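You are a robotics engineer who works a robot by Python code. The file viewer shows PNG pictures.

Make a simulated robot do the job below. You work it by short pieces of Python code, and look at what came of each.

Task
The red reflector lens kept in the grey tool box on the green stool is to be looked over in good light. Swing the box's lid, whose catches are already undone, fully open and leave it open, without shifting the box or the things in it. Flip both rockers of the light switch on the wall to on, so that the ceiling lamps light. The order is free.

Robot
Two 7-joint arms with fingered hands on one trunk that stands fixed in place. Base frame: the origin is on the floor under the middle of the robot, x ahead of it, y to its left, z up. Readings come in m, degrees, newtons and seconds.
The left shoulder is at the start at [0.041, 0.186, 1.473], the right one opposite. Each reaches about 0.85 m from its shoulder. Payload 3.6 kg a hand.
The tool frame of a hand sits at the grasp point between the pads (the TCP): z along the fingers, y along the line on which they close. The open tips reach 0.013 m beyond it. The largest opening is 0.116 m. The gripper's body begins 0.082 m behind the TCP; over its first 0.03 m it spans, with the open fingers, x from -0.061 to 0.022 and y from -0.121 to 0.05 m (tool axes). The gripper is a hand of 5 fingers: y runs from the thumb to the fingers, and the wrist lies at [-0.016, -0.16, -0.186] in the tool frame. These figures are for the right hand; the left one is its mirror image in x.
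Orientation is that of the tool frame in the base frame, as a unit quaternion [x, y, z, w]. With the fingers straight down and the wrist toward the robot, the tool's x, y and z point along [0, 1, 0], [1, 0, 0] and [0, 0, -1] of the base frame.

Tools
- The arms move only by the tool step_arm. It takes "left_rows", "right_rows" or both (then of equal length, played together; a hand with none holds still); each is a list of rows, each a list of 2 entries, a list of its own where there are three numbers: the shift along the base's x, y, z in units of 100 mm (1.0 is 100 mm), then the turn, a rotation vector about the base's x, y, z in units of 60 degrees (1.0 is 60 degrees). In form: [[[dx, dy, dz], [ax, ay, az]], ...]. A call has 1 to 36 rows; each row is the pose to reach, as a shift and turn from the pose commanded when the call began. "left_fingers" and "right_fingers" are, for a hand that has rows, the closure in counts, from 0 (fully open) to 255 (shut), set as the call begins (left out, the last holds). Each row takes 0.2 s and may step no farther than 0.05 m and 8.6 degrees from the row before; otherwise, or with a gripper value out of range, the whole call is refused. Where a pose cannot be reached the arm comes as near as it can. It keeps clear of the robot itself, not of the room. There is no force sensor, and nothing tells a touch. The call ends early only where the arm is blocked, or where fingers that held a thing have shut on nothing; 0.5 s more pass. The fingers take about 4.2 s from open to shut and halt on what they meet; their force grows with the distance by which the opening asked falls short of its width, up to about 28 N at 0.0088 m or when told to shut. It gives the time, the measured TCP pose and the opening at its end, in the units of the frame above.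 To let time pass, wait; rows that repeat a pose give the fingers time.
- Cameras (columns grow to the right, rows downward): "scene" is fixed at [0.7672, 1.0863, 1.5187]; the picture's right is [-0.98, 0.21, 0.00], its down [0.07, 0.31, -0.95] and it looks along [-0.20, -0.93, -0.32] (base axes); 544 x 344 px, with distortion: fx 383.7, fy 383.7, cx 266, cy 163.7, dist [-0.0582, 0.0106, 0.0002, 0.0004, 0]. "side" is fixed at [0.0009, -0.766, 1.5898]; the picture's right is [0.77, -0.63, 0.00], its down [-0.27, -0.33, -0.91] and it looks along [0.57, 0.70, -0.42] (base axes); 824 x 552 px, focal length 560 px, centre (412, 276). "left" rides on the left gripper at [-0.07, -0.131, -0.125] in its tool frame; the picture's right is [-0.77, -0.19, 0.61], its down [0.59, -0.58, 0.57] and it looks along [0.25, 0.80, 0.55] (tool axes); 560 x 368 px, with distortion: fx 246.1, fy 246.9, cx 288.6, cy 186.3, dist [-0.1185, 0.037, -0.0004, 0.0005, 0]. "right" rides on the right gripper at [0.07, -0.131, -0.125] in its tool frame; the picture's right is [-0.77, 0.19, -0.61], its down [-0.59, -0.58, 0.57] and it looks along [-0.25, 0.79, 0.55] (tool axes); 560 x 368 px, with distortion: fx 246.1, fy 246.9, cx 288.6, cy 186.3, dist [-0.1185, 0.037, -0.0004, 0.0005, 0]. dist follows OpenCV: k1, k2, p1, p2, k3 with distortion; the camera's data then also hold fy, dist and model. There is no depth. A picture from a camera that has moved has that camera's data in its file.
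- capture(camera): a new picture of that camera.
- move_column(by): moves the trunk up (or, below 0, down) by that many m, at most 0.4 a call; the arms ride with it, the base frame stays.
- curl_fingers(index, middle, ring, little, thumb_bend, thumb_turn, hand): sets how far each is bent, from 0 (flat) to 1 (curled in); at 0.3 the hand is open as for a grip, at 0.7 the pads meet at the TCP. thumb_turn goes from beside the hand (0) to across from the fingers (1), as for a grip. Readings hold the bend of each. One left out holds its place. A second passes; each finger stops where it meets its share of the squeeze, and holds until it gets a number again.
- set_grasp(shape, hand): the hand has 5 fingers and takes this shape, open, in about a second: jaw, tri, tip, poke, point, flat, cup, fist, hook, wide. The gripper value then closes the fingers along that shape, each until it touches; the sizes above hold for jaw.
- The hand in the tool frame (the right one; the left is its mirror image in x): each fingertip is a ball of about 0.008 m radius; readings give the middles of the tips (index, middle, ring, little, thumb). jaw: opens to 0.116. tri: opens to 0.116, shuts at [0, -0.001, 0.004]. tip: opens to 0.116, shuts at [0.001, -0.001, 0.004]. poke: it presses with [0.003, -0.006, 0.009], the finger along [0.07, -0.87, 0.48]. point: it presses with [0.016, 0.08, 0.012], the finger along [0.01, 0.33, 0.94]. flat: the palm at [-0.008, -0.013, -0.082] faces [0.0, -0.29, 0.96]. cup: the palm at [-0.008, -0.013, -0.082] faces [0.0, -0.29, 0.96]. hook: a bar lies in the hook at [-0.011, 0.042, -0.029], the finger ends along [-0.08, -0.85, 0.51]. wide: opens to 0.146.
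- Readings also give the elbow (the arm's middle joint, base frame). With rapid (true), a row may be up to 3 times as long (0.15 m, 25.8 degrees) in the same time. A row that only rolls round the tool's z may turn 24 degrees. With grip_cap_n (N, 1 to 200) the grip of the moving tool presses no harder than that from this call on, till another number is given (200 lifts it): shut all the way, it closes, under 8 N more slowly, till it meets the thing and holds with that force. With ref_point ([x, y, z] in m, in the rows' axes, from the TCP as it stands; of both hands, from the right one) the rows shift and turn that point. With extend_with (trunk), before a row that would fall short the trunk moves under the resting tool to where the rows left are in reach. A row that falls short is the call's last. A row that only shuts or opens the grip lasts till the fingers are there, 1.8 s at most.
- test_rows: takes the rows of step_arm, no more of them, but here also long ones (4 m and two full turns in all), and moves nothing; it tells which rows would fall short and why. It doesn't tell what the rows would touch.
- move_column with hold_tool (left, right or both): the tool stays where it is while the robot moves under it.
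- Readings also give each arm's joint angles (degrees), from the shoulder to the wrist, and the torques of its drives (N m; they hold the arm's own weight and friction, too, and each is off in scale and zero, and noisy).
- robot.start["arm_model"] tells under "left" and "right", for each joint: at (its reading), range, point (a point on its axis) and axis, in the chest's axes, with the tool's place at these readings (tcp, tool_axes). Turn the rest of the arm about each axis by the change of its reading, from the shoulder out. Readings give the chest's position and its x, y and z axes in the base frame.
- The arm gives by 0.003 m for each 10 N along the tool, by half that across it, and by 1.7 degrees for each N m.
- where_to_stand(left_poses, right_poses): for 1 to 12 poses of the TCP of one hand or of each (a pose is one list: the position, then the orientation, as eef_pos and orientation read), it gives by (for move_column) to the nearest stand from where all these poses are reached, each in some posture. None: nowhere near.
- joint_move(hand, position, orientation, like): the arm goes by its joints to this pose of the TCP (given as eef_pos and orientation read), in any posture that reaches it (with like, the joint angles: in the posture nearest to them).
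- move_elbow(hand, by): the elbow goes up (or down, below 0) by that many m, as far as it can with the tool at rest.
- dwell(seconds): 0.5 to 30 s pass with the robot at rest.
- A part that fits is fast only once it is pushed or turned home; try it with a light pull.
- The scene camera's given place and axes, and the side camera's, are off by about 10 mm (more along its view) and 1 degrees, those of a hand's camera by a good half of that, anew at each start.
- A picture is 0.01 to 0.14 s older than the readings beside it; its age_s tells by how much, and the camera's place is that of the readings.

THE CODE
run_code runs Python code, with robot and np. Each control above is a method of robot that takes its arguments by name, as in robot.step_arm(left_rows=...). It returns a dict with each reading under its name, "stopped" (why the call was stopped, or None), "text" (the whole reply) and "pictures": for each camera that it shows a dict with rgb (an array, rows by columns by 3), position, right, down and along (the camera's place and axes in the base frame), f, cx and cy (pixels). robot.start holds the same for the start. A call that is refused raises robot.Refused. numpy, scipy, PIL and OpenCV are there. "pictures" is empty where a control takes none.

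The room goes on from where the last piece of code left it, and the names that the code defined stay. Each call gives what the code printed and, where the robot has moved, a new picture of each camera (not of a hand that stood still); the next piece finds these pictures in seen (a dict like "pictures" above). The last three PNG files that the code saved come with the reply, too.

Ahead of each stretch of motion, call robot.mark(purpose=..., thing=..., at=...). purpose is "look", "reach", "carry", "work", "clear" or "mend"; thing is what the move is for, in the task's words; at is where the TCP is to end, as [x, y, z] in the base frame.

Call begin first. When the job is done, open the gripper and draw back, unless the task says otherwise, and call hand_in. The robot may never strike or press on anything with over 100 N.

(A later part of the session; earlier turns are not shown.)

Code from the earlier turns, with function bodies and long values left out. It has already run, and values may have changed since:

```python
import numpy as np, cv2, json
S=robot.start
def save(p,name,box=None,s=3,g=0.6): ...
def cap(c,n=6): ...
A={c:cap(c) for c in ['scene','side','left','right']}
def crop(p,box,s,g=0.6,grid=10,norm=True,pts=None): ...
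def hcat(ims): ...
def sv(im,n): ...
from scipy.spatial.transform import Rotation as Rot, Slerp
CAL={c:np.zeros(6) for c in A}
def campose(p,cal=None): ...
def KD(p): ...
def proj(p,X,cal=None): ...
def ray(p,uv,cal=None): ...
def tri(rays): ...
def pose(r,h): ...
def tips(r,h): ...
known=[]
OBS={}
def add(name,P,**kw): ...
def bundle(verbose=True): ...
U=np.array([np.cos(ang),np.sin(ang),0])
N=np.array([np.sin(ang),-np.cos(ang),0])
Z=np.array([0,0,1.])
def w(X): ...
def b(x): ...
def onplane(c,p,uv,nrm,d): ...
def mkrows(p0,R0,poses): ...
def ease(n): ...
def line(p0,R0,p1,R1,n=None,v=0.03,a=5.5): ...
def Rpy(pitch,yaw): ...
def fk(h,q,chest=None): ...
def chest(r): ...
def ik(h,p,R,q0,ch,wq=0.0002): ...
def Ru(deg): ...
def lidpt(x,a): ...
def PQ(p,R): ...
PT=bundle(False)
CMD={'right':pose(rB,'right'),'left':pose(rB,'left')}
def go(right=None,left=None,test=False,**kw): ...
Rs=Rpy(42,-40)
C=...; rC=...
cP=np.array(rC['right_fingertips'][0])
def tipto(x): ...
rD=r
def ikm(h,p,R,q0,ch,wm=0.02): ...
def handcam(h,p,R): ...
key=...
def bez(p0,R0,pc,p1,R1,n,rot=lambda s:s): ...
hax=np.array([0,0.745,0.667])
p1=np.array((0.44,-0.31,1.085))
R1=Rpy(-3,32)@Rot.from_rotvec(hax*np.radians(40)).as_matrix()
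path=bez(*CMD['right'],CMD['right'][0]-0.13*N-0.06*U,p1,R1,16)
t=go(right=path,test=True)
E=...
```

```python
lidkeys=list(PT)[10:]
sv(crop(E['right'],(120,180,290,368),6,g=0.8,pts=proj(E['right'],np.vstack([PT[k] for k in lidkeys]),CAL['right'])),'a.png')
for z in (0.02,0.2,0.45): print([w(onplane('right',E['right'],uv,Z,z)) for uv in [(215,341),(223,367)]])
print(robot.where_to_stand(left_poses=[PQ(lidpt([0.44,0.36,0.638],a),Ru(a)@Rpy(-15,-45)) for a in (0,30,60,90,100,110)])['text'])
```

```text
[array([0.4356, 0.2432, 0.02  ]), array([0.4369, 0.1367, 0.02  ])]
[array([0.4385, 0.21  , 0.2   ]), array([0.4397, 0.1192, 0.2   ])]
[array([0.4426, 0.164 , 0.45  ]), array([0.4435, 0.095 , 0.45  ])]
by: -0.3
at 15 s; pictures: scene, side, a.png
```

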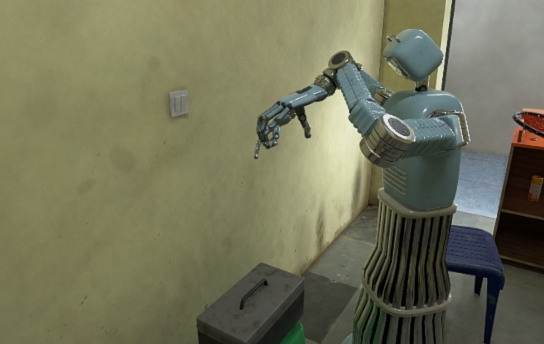

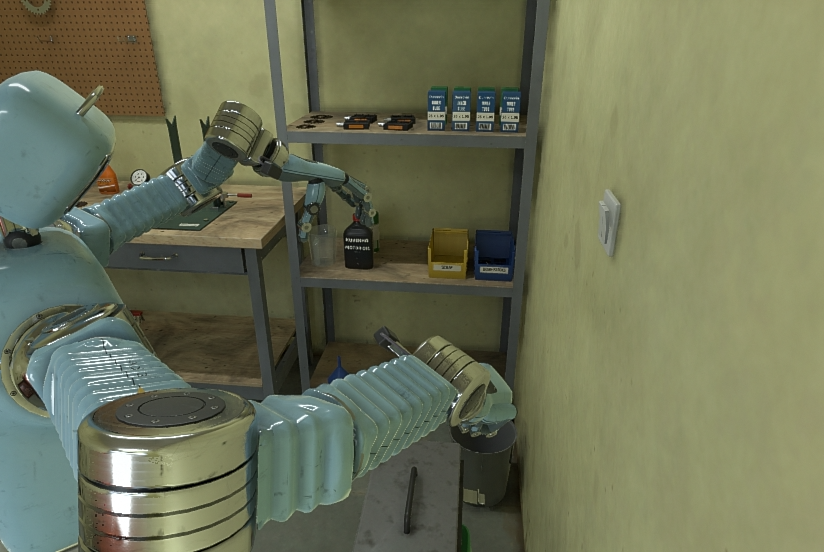

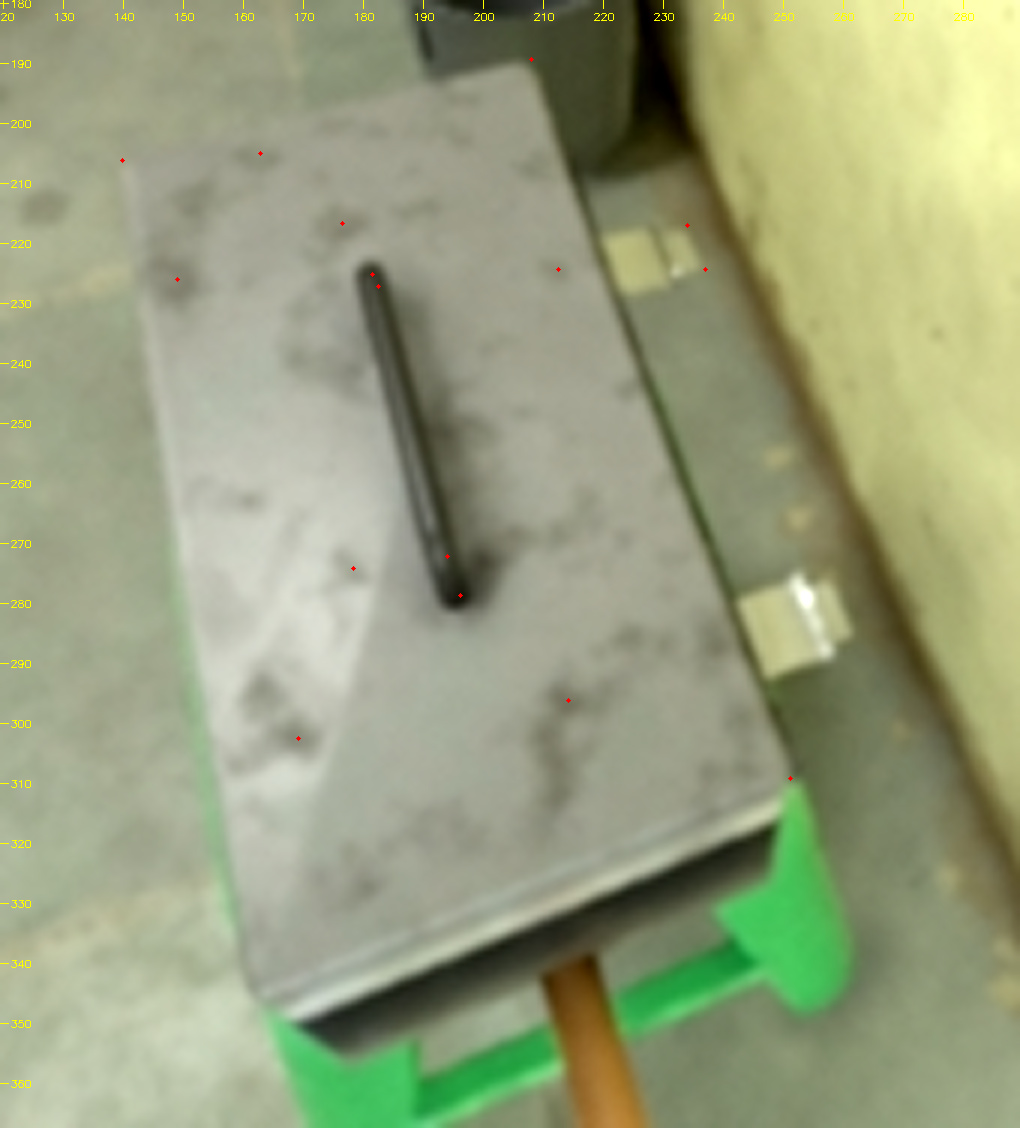

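```python
robot.mark(purpose='reach',thing="handle of the tool box's lid",at=list(map(float,b([0.441,0.36,0.638]))))
r=robot.move_column(by=-0.3); print(r['text']); rF=r
CMD={h:pose(r,h) for h in('left','right')}
F={c:cap(c,5) for c in ['side','right','scene','left']}
sv(crop(F['right'],(0,40,330,368),4,g=0.8,grid=20,pts=proj(F['right'],np.vstack([PT[k] for k in lidkeys]),CAL['right'])),'a.png')
sv(crop(F['left'],(300,80,560,330),5,g=0.8,grid=20,pts=proj(F['left'],np.vstack([PT[k] for k in lidkeys]),CAL['left'])),'b.png')
sv(crop(F['scene'],(190,170,330,344),7,g=0.8,pts=proj(F['scene'],np.vstack([tips(r,'left'),tips(r,'right')[:1]]),CAL['scene'])),'c.png')
```

```text
t: 19.4
left_eef_pos: [0.4948, 0.0677, 0.95]
left_orientation: [0.707, 0.708, 0.002, 0.002]
left_finger_gap: 0.1162
left_shape: jaw
left_bend: [0.3, 0.3, 0.3, 0.3, 0.3, 0.98]
left_fingertips: [[-0.009, 0.066, 0.0045], [0.0099, 0.0664, 0.0055], [0.028, 0.0656, -0.0007], [0.044, 0.0662, -0.0195], [0.0003, -0.0671, 0.0036]]
left_joint angles: [110.6, 61.0, -39.2, 137.7, 76.1, -115.6, 91.0]
left_joint torques: [10.43, 4.27, 6.8, -2.22, -1.45, 0.14, -0.22]
left_elbow: [0.405, 0.3478, 1.0387]
right_eef_pos: [0.4405, -0.3079, 0.7861]
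right_orientation: [0.661, 0.708, 0.099, -0.229]
right_finger_gap: 0.0
right_shape: point
right_bend: [0.23, 1.0, 1.0, 1.0, 1.0, 0.88]
right_fingertips: [[0.0162, 0.0776, 0.0033], [-0.0101, -0.0266, -0.053], [-0.0252, -0.0305, -0.0607], [-0.038, -0.0317, -0.0659], [0.0184, 0.0295, -0.0364]]
right_joint angles: [105.3, 137.9, -100.9, 133.3, -59.4, 31.6, -172.2]
right_joint torques: [2.03, 1.66, 3.97, -1.24, 0.46, -1.17, -0.12]
right_elbow: [0.0455, -0.4661, 1.0478]
trunk travel left (down, up): [-0.145, 0.617]
chest position: [0.1048, 0.0007, 0.9517]
chest axes: [[0.938, 0.0001, -0.3466], [0.0, 1.0, 0.0002], [0.3466, -0.0002, 0.938]]
at 19 s; pictures: scene, right, left, side, a.png, b.png, c.png
```

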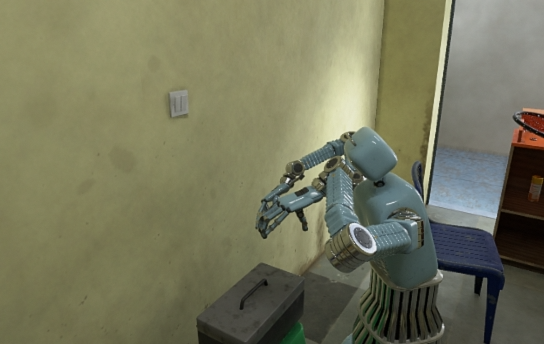

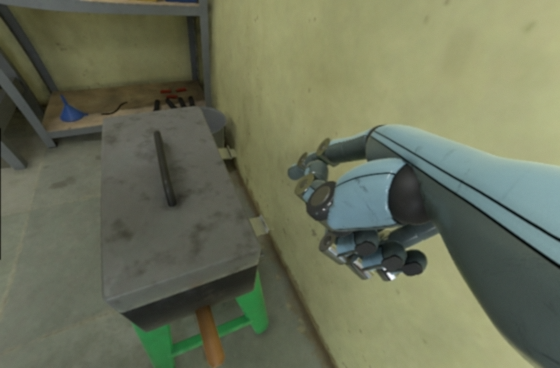

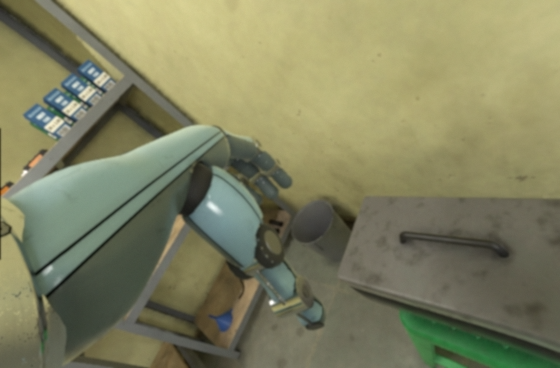

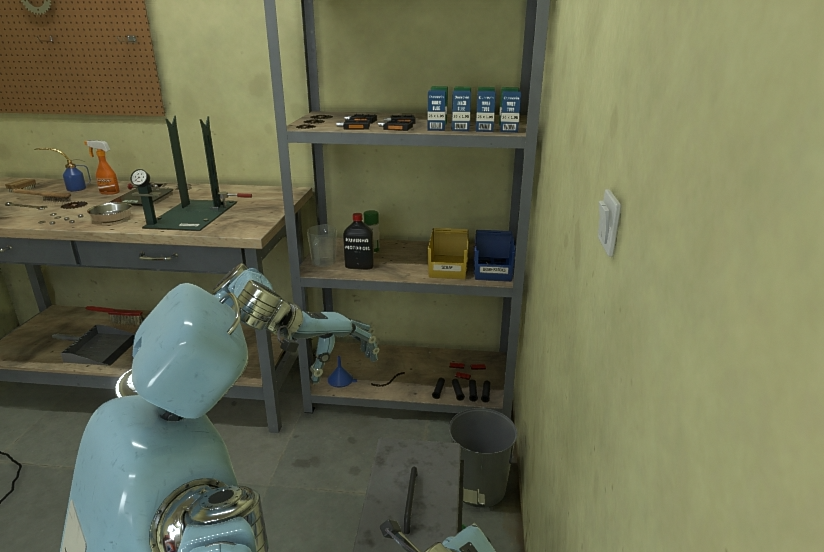

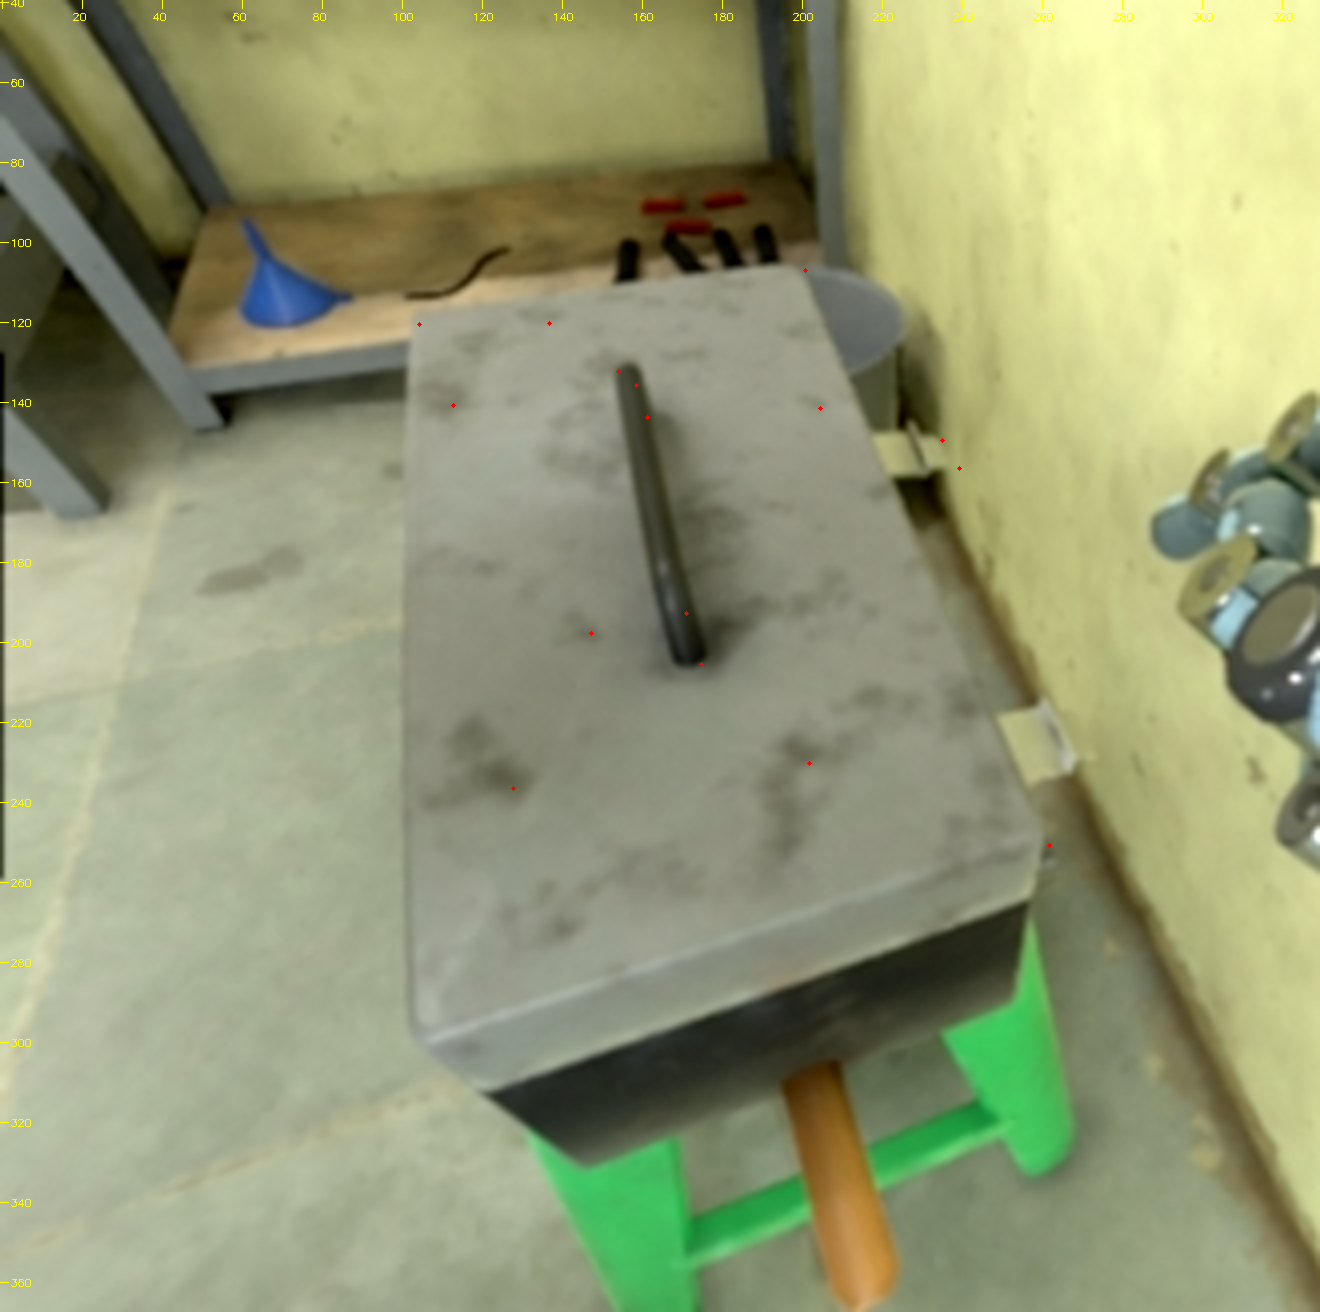

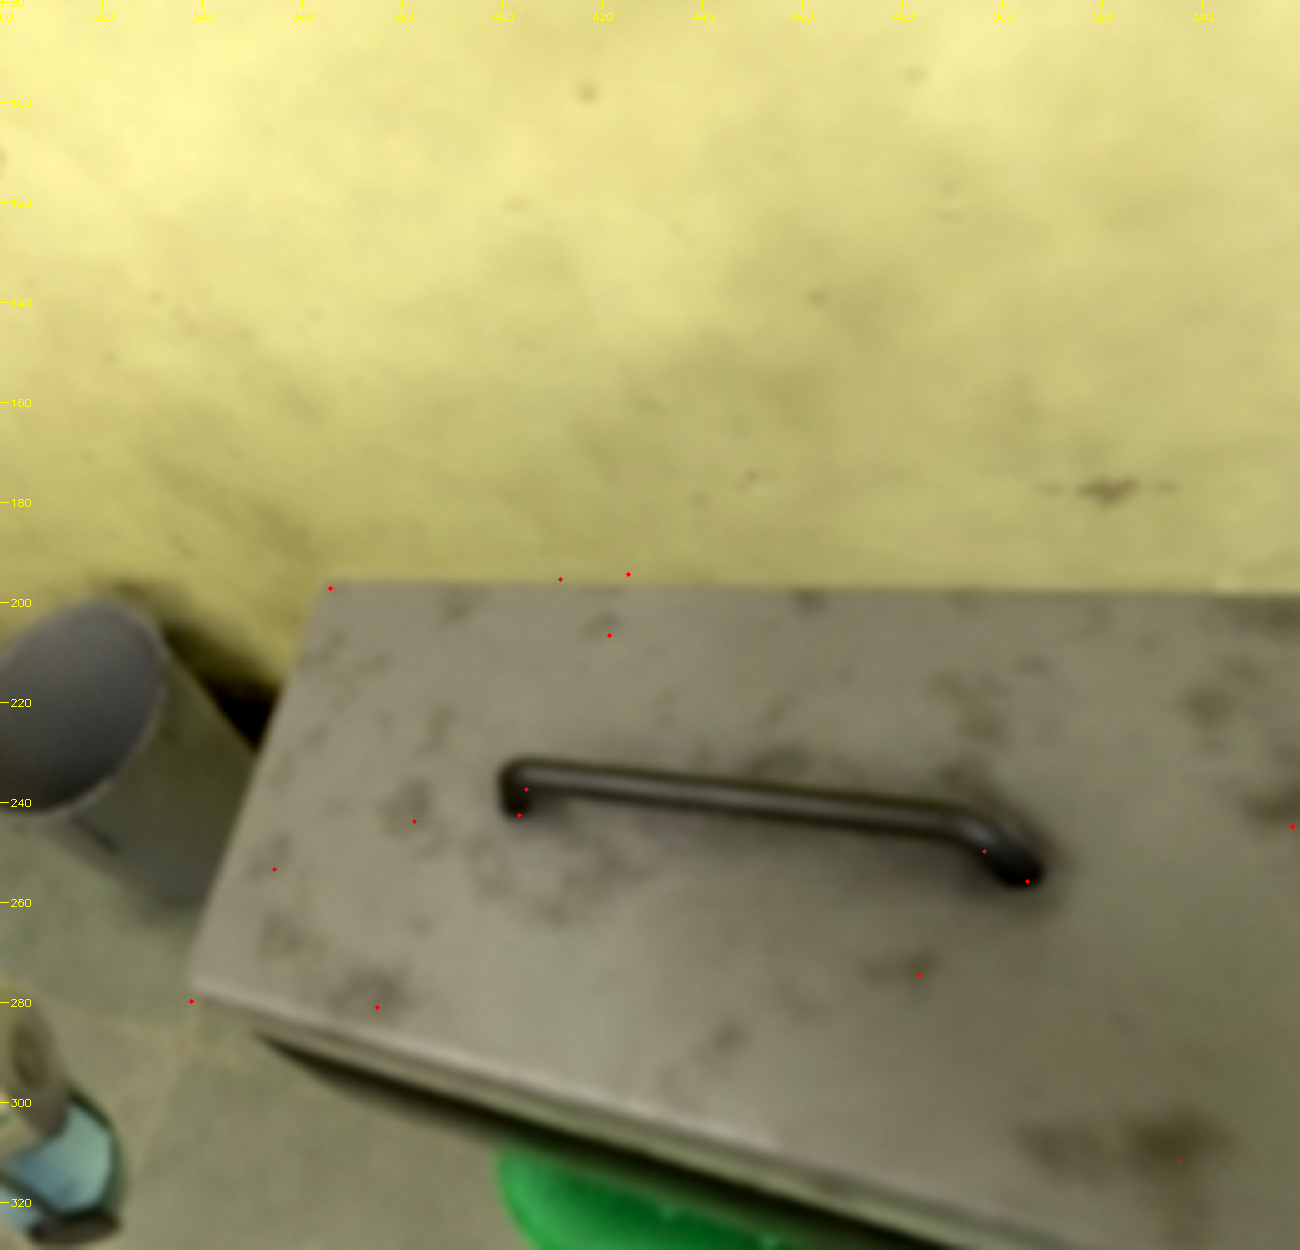

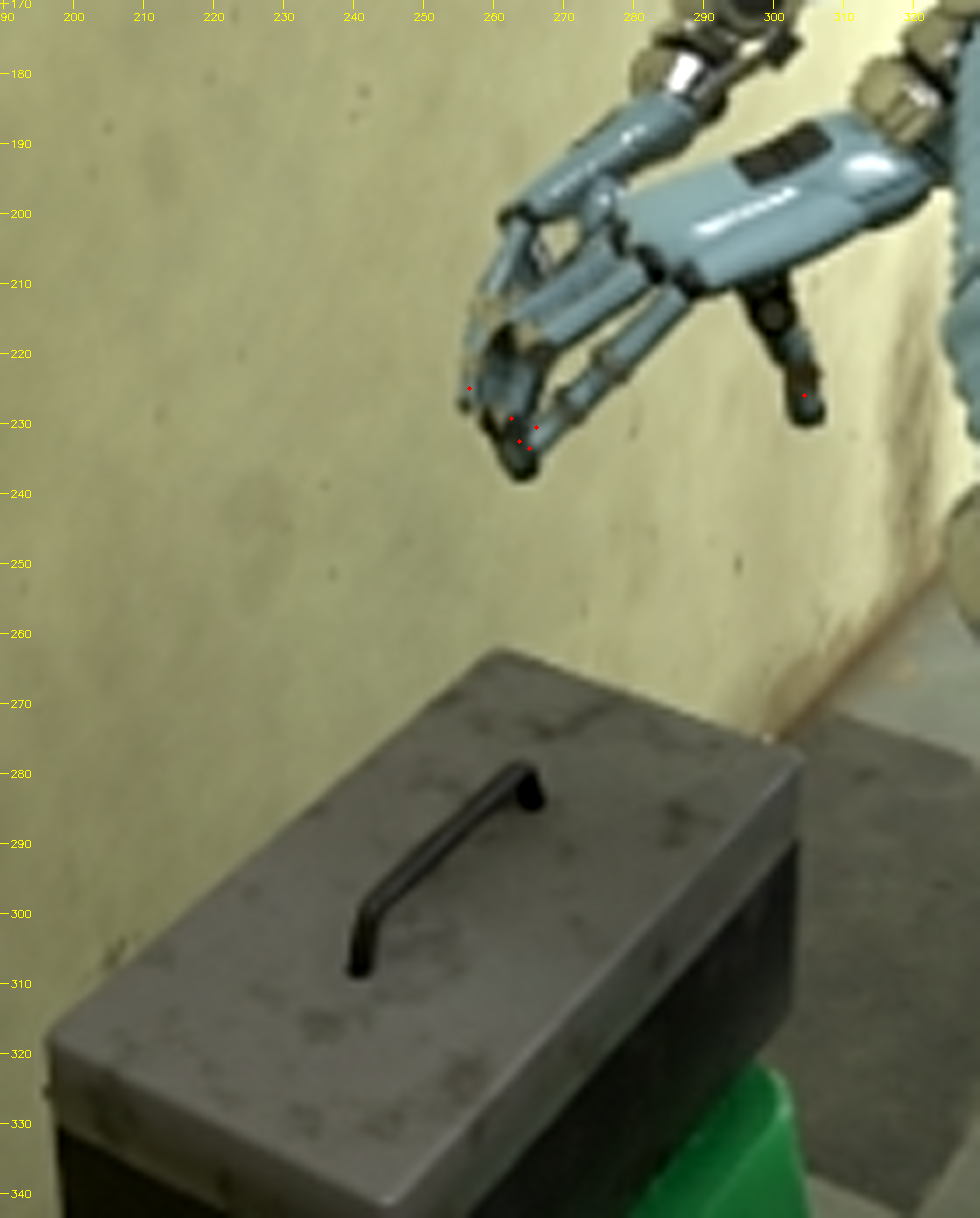

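```python
Tl=tips(rF,'left'); Tr=tips(rF,'right')
known+= [('scene',F['scene'],Tl[4],(304.6,227.8),.6),('scene',F['scene'],Tl[2],(264.3,235.8),.8),('scene',F['scene'],Tr[0],(256.2,226.5),.8)]
known+= [('side',C['side'],tips(rC,'right')[0],(579.5,234.6),.8),('scene',C['scene'],tips(rC,'right')[0],(190.8,108.7),.5),('right',C['right'],tips(rC,'right')[0],(295.5,172.5),1.2)]
sv(crop(F['right'],(90,95,275,340),6,g=0.9,grid=10),'a.png')
sv(crop(F['left'],(330,185,560,360),7,g=0.9,grid=10),'b.png')
sv(crop(F['side'],(300,320,400,390),12,g=0.8,pts=proj(F['side'],Tl,CAL['side'])),'c.png')
```

```text
at 19 s; pictures: a.png, b.png, c.png
```

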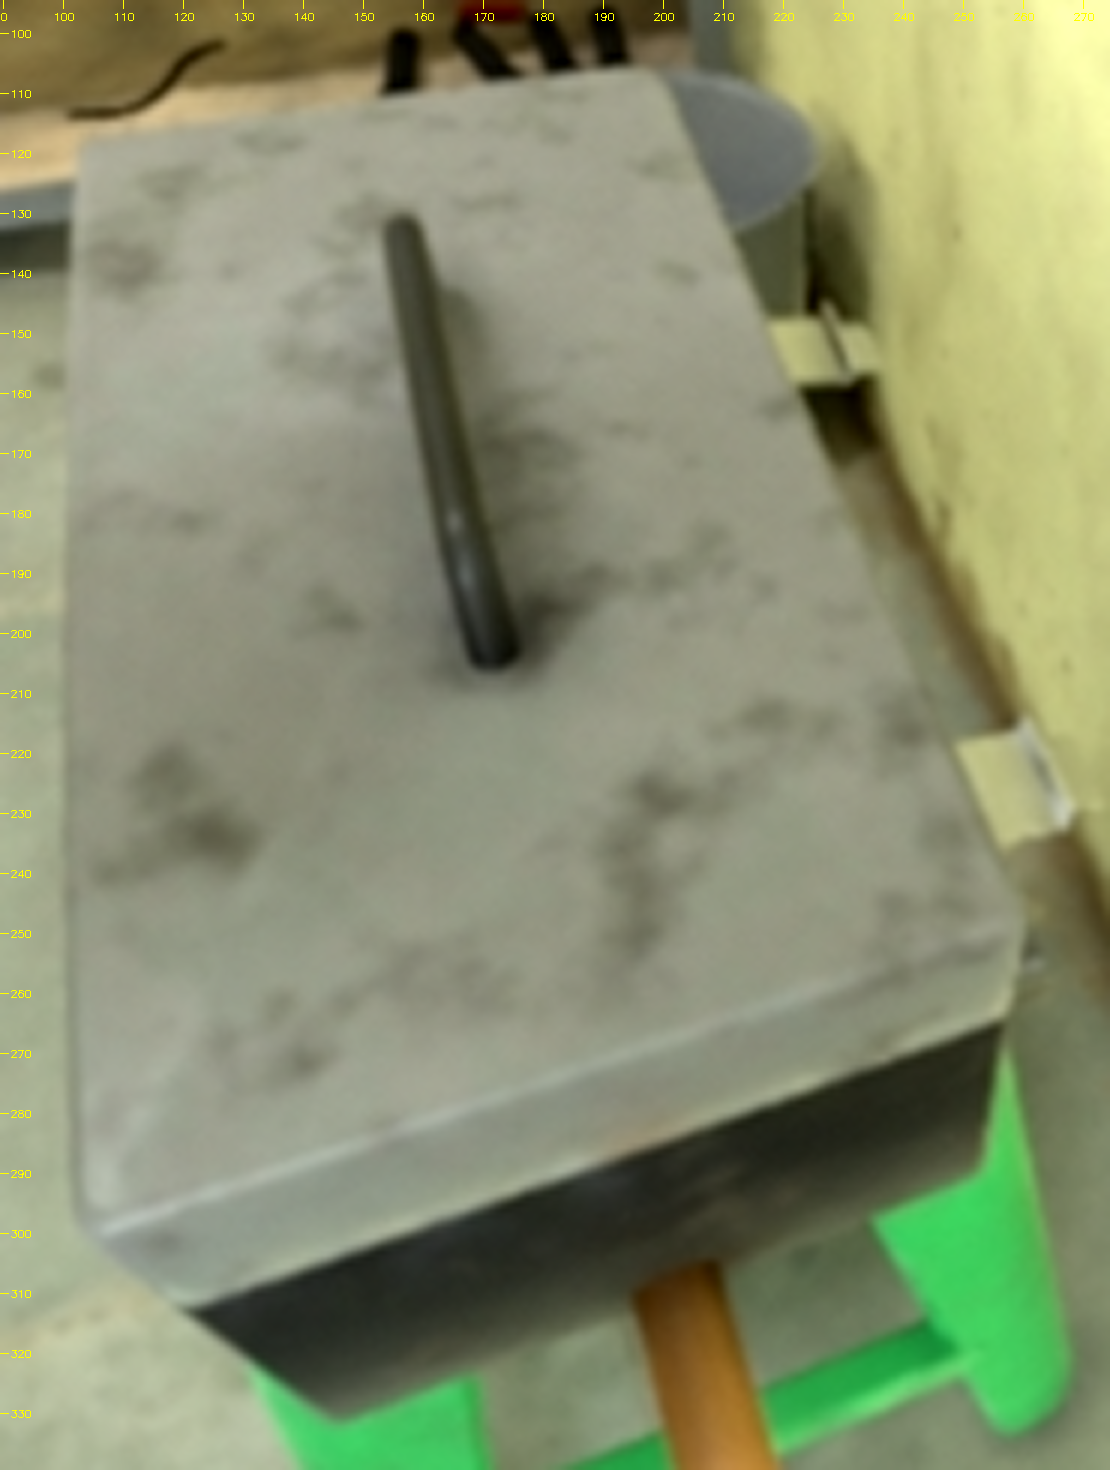

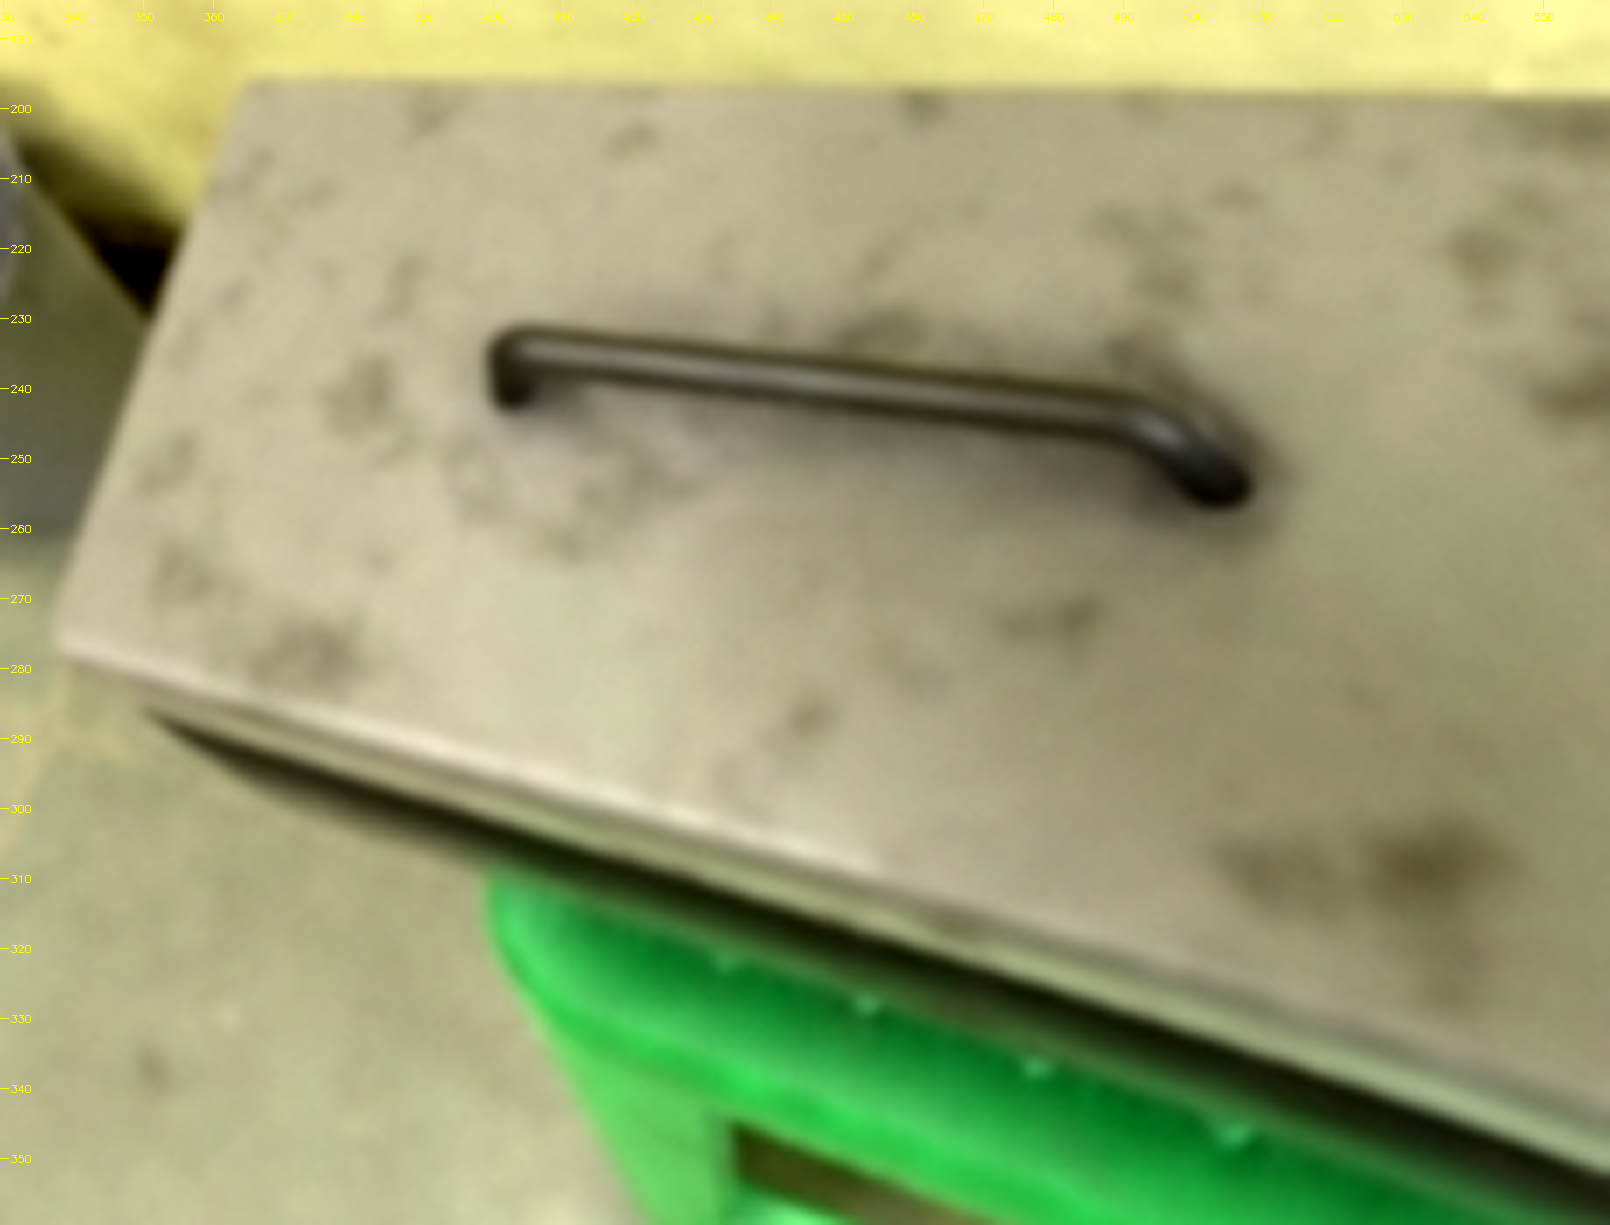

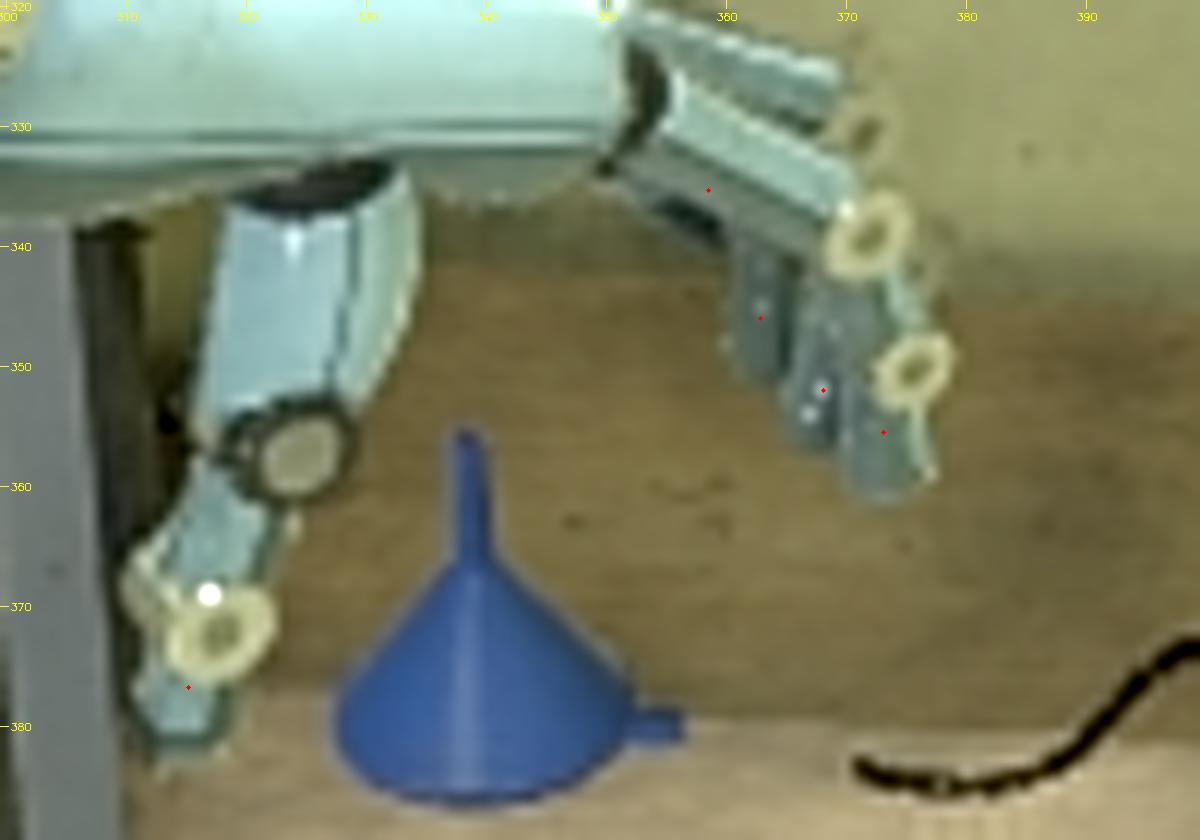

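```python
known+= [('side',F['side'],Tl[4],(314.5,378.3),1),('side',F['side'],Tl[0],(373.3,357.7),.8),('side',F['side'],Tl[1],(368,353.8),.8)]
add('FL',F,right=(199.5,105.3),left=(364.5,195.5)); add('HL',F,right=(102.3,117.5),left=(336.5,277))
add('FR',F,right=(260.3,248)); add('HR',F,right=(102.5,300.5),scene=(304.3,277.3)); add('HR',E,right=(161.5,346))
add('s1',F,left=(381,241)); add('s2',F,right=(110,138.5),left=(373.5,278.5)); add('s3',F,right=(134.5,118),left=(353.5,250.5))
add('s4',F,right=(145,196.5),left=(482,273)); add('s5',F,right=(202.5,139.5),left=(419.7,204)); add('s6',F,right=(199,226.7),left=(555,241)); add('s7',F,right=(125,233.7),left=(533.5,307.7))
add('s6',E,right=(213,296)); add('s7',E,right=(168.7,302.5)); add('s2',E,right=(148.5,226.5))
add('footL',F,left=(402.7,240.3)); add('footR',F,left=(503.3,253.5),right=(171.8,202.5))
OBS['bendL']=[];OBS['bendR']=[]
add('bendL',F,left=(403.5,234.3),right=(156.3,133),scene=(242.6,299),side=(413.6,468.8))
add('bendR',F,left=(492.5,244.8),right=(166.5,187),scene=(263.8,279.8))
add('rimHR',F,right=(120.5,313),scene=(303.7,289.5))
add('botHR',F,right=(146,331.5),scene=(302.5,314))
PT=bundle(False); print(CAL)
for n in list(PT)[10:]: print(n,w(PT[n]),[round(float(np.linalg.norm(proj(p,PT[n],CAL[c])[0]-uv)),1) for c,p,uv in OBS[n]])
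uR=w(PT['HR'])[1]; nH=w(PT['HR'])[0]
for uv in [(120.5,313),(190,287.7),(256.8,264.3),(146,331.5),(253.5,290)]: print('end',w(onplane('right',F['right'],uv,U,uR)))
for uv in [(303.7,289.5),(257,343),(280,316.3)]: print('rim back',w(onplane('scene',A['scene'],uv,N,nH)))
for uv in [(350,285.5),(450,317),(555,351)]: print('rim back L',w(onplane('left',F['left'],uv,N,nH)))
nB=w(PT['footR'])[0]
for uv in [(410,235),(450,239.5),(485,244)]: print('bar L',w(onplane('left',F['left'],uv,N,nB)))
for uv in [(246,295.5),(253,289),(260,282.7)]: print('bar S',w(onplane('scene',F['scene'],uv,N,nB)))
print('dia',np.linalg.norm(onplane('right',F['right'],(160,170),Z,.648)-onplane('right',F['right'],(168.3,170),Z,.648)))
```

```text
{'scene': array([-0.0007, -0.0004, -0.0004, -0.0018, -0.0023,  0.0028]), 'side': array([ 0.0022, -0.005 ,  0.0022,  0.0041, -0.0086, -0.0023]), 'left': array([-0.0008,  0.0013, -0.0067, -0.002 ,  0.0006,  0.0015]), 'right': array([-0.0063, -0.0012,  0.0064, -0.0016,  0.0054, -0.0007])}
FL [0.5421 0.5667 0.6237] [1.3, 0.5, 0.8, 0.6, 0.7, 0.4, 0.2]
HL [0.3346 0.564  0.624 ] [0.6, 0.2, 0.6, 0.3, 0.4]
FR [0.5416 0.1692 0.623 ] [0.4, 0.2, 0.2, 0.1]
s1 [0.4299 0.4897 0.6264] [0.2, 0.2, 0.6, 0.5, 0.6, 0.5]
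s2 [0.352  0.4813 0.6266] [0.1, 0.2, 0.2, 0.4, 0.4, 1.0]
s3 [0.3988 0.5463 0.6242] [0.3, 0.3, 0.5, 0.2, 0.5, 0.7]
s4 [0.4026 0.3117 0.6288] [0.5, 0.3, 1.1, 0.4, 0.4]
s5 [0.5208 0.4299 0.627 ] [0.3, 0.2, 0.4, 0.4, 0.6, 0.7]
s6 [0.4695 0.2311 0.6259] [0.7, 0.3, 0.1, 0.4, 0.4, 0.7, 0.8]
s7 [0.3695 0.2527 0.626 ] [0.7, 0.4, 0.5, 0.2, 0.4, 0.5]
footL [0.4395 0.4475 0.6254] [0.3, 0.3, 0.2]
footR [0.4399 0.2874 0.6264] [0.5, 0.7, 0.7, 0.0, 0.4]
bendL [0.4389 0.4356 0.6544] [0.4, 0.4, 0.2, 0.4]
bendR [0.4393 0.299  0.6524] [0.9, 1.0, 0.6]
catchLtipL [0.6069 0.4978 0.5321] [0.0, 0.0]
catchLtipR [0.6058 0.4615 0.5388] [0.2, 0.3]
HR [0.3384 0.1681 0.6238] [0.3, 0.2, 0.5]
rimHR [0.3386 0.1693 0.5664] [0.0, 0.1]
botHR [0.3389 0.1696 0.4467] [0.1, 0.3]
end [0.3395 0.1681 0.5693]
end [0.4344 0.1681 0.5737]
end [0.5389 0.1681 0.572 ]
end [0.3399 0.1681 0.4513]
end [0.5394 0.1681 0.452 ]
rim back [0.3384 0.1706 0.5673]
rim back [0.3384 0.4983 0.5633]
rim back [0.3384 0.3519 0.567 ]
rim back L [0.3384 0.5683 0.5552]
rim back L [0.3384 0.3601 0.5483]
rim back L [0.3384 0.2344 0.5559]
bar L [0.4399 0.4241 0.6541]
bar L [0.4399 0.3572 0.6552]
bar L [0.4399 0.3084 0.6538]
bar S [0.4399 0.4152 0.6558]
bar S [0.4399 0.3723 0.6561]
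bar S [0.4399 0.3272 0.6555]
dia 0.013084753809683866
at 19 s; pictures: none, as the robot has not moved
```

```python
HINGE=np.array([0.337,0.3675,0.570]); BAR=np.array([0.4395,0.358,0.655])
a0=-10
Rg=Rpy(a0,-45.1); pg=b(BAR)+Rg@np.array([0,0,0.005])
ppre=pg+0.045*Z
path=bez(*CMD['left'],b([0.44,0.36,0.86]),ppre,Rg,14,rot=lambda s:s)
print(go(left=path,test=True))
q=np.array(rF['left_joint angles'])
for p,R in path[::3]+[(lidpt(w(pg),a),Ru(a*0.9)@Rg) for a in range(0,131,10)]:
    q,e=ikm('left',p,R,q,chest(rF)); pts=fk('left',q,chest(rF))[2]; print(q.round(0),round(e,3),pts[3].round(2),pts[5].round(2),handcam('left',p,R)['position'].round(2))
full=path+[(lidpt(w(pg),a),Ru(a*0.9)@Rg) for a in range(0,127,6)]
print(go(left=full,test=True))
```

```text
every row is in reach
left fingertips at the last pose, as now bent (base frame): [[0.602, -0.11, 0.677], [0.616, -0.096, 0.677], [0.629, -0.084, 0.682], [0.643, -0.076, 0.702], [0.517, -0.011, 0.702]]
[134.  73. -69. 138.  82. -94.  95.] 0.0 [0.35 0.37 1.12] [0.34 0.08 1.13] [ 0.36 -0.    1.07]
[131.  67. -75. 135.  75. -85.  91.] 0.0 [0.37 0.35 1.11] [0.37 0.06 1.1 ] [ 0.38 -0.03  1.04]
[120.  60. -78. 128.  65. -73.  80.] 0.0 [0.41 0.33 1.06] [0.42 0.04 1.04] [ 0.41 -0.05  0.98]
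[108.  55. -79. 121.  58. -62.  64.] 0.0 [0.43 0.32 1.  ] [0.46 0.04 0.96] [ 0.43 -0.04  0.9 ]
[ 99.  53. -79. 116.  56. -55.  52.] 0.0 [0.43 0.32 0.95] [0.48 0.04 0.91] [ 0.44 -0.03  0.85]
[ 91.  50. -77. 113.  49. -54.  50.] 0.0 [0.43 0.32 0.91] [0.49 0.04 0.86] [ 0.44 -0.03  0.8 ]
[ 81.  55. -71. 123.  37. -53.  54.] 0.0 [0.4  0.36 0.88] [0.45 0.08 0.86] [ 0.41 -0.    0.79]
[ 68.  58. -62. 130.  26. -51.  53.] 0.0 [0.36 0.39 0.85] [0.42 0.11 0.84] [0.38 0.02 0.79]
[ 49.  57. -47. 135.  17. -46.  46.] 0.0 [0.3  0.41 0.79] [0.39 0.14 0.82] [0.36 0.05 0.77]
[ 31.  53. -34. 137.  14. -36.  36.] 0.0 [0.23 0.42 0.74] [0.36 0.17 0.79] [0.34 0.07 0.75]
[ 17.  49. -27. 136.  12. -21.  28.] 0.0 [0.16 0.41 0.72] [0.34 0.19 0.76] [0.32 0.09 0.72]
[  7.  47. -24. 133.   9.  -4.  24.] 0.0 [0.11 0.41 0.72] [0.32 0.21 0.72] [0.3  0.11 0.7 ]
[  1.  44. -23. 126.   6.  14.  22.] 0.0 [0.07 0.4  0.72] [0.3  0.23 0.68] [0.29 0.12 0.66]
[ -2.  40. -23. 118.   6.  32.  20.] 0.0 [0.05 0.39 0.71] [0.29 0.24 0.63] [0.28 0.13 0.62]
[ -1.  37. -24. 108.   5.  49.  18.] 0.0 [0.05 0.37 0.7 ] [0.29 0.24 0.58] [0.27 0.14 0.59]
[  1.  32. -25.  95.   5.  66.  17.] 0.0 [0.06 0.35 0.68] [0.29 0.24 0.53] [0.27 0.14 0.55]
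[  6.  26. -25.  81.   4.  82.  18.] 0.0 [0.08 0.32 0.66] [0.29 0.24 0.48] [0.27 0.13 0.51]
[ 12.  19. -24.  64.   3. 100.  20.] 0.0 [0.11 0.28 0.64] [0.3  0.23 0.43] [0.28 0.12 0.47]
[ 19.  12. -19.  45.   0. 115.  22.] 0.084 [0.15 0.24 0.63] [0.31 0.21 0.4 ] [0.3  0.11 0.43]
every row is in reach
left fingertips at the last pose, as now bent (base frame): [[0.39, 0.103, 0.669], [0.404, 0.116, 0.669], [0.413, 0.133, 0.668], [0.411, 0.158, 0.664], [0.418, 0.089, 0.539]]
at 19 s; pictures: scene, side
```

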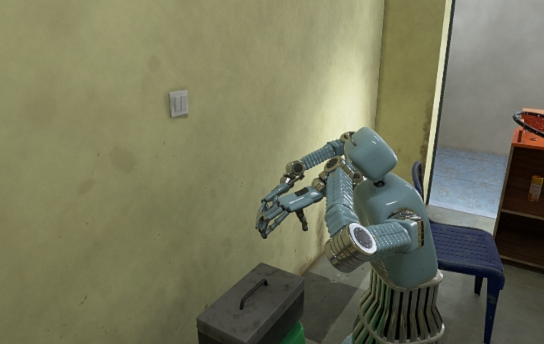

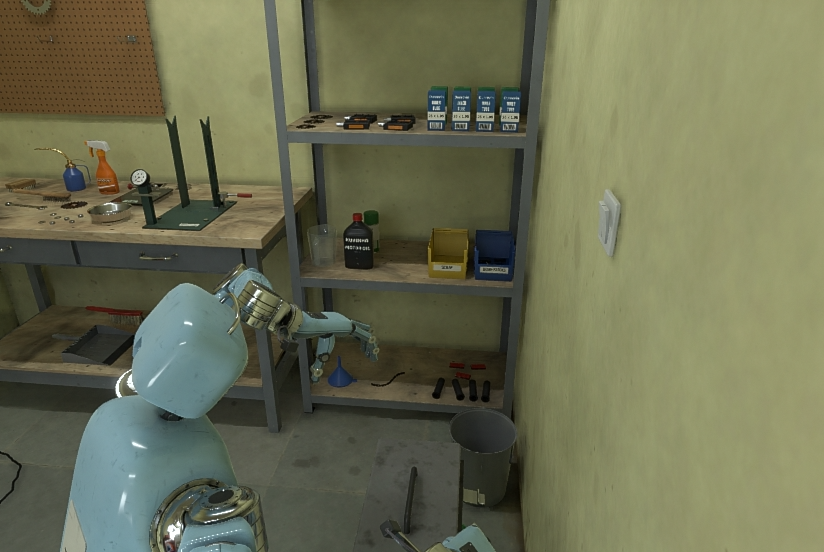

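```python
ppre=pg+0.035*Z
path=bez(*CMD['left'],b([0.44,0.36,0.86]),ppre,Rg,14)
robot.mark(purpose='reach',thing="handle of the tool box's lid",at=list(map(float,pg)))
r=go(left=path,left_fingers=140); print(r['text']); rG=r
print(w(tips(r,'left')))
G={c:cap(c,4) for c in ['side','right','scene','left']}
LIDPTS=[[n_,u_,z_] for n_ in (0.337,0.542) for u_ in (0.168,0.566) for z_ in (0.625,0.570)]+[[0.4395,0.30,0.655],[0.4395,0.435,0.655],[0.4395,0.2875,0.626],[0.4395,0.4475,0.626]]
def lidpts(a): return np.array([lidpt(x,a) for x in LIDPTS])
def show(G,r,a):
    X=np.vstack([lidpts(a),tips(r,'left')])
    sv(crop(G['right'],(0,0,290,340),4,g=0.8,grid=20,pts=proj(G['right'],X,CAL['right'])),'a.png')
    sv(crop(G['left'],(180,80,500,368),4,g=0.8,grid=20,pts=proj(G['left'],X,CAL['left']).clip(-999,999)),'b.png')
    sv(crop(G['scene'],(180,210,380,344),7,g=0.8,pts=proj(G['scene'],X,CAL['scene'])),'c.png')
show(G,r,0)
```

```text
left tcp(w) [0.4393 0.3579 0.6828] err [ 0.0007 -0.0001 -0.0023] 0.34 q [89.1, 50.0, -69.7, 114.5, 54.0, -60.1, 45.2] tq [13.46, 5.59, 10.29, 2.54, -0.9, 0.8, -0.13] bend [0.52, 0.52, 0.52, 0.52, 0.51, 1.0]
t: 22.6
left_eef_pos: [0.5636, -0.0586, 0.6828]
left_orientation: [0.921, 0.379, -0.034, -0.083]
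left_finger_gap: 0.0536
left_shape: jaw
left_bend: [0.52, 0.52, 0.52, 0.52, 0.51, 1.0]
left_fingertips: [[-0.0092, 0.0327, 0.0056], [0.0101, 0.0341, 0.004], [0.0271, 0.0351, 0.0003], [0.0442, 0.0372, -0.0165], [-0.0004, -0.0353, 0.0047]]
left_joint angles: [89.1, 50.0, -69.7, 114.5, 54.0, -60.1, 45.2]
left_joint torques: [13.46, 5.59, 10.29, 2.54, -0.9, 0.8, -0.13]
left_elbow: [0.4239, 0.324, 0.907]
right_eef_pos: [0.4392, -0.3098, 0.7845]
right_orientation: [0.66, 0.708, 0.099, -0.23]
right_finger_gap: 0.0
right_shape: point
right_bend: [0.23, 1.0, 1.0, 1.0, 1.0, 0.88]
right_fingertips: [[0.0162, 0.0776, 0.0033], [-0.0101, -0.0266, -0.053], [-0.0252, -0.0305, -0.0607], [-0.038, -0.0317, -0.0659], [0.0184, 0.0295, -0.0364]]
right_joint angles: [105.1, 137.7, -101.2, 133.2, -59.4, 31.4, -172.3]
right_joint torques: [3.16, 1.67, 3.45, -1.16, 0.47, -1.1, -0.07]
right_elbow: [0.0476, -0.4672, 1.0476]
left joints allow a turn about the tool's z of: [90.0, -110.0]
trunk travel left (down, up): [-0.145, 0.617]
chest position: [0.1047, 0.0006, 0.9521]
chest axes: [[0.9382, 0.0001, -0.3461], [0.0, 1.0, 0.0003], [0.3461, -0.0003, 0.9382]]
[[0.4705 0.3486 0.6714]
 [0.4722 0.3679 0.6728]
 [0.4739 0.3849 0.6762]
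 [0.479  0.4019 0.6924]
 [0.4038 0.3576 0.6845]]
at 23 s; pictures: scene, left, side, a.png, b.png, c.png
```

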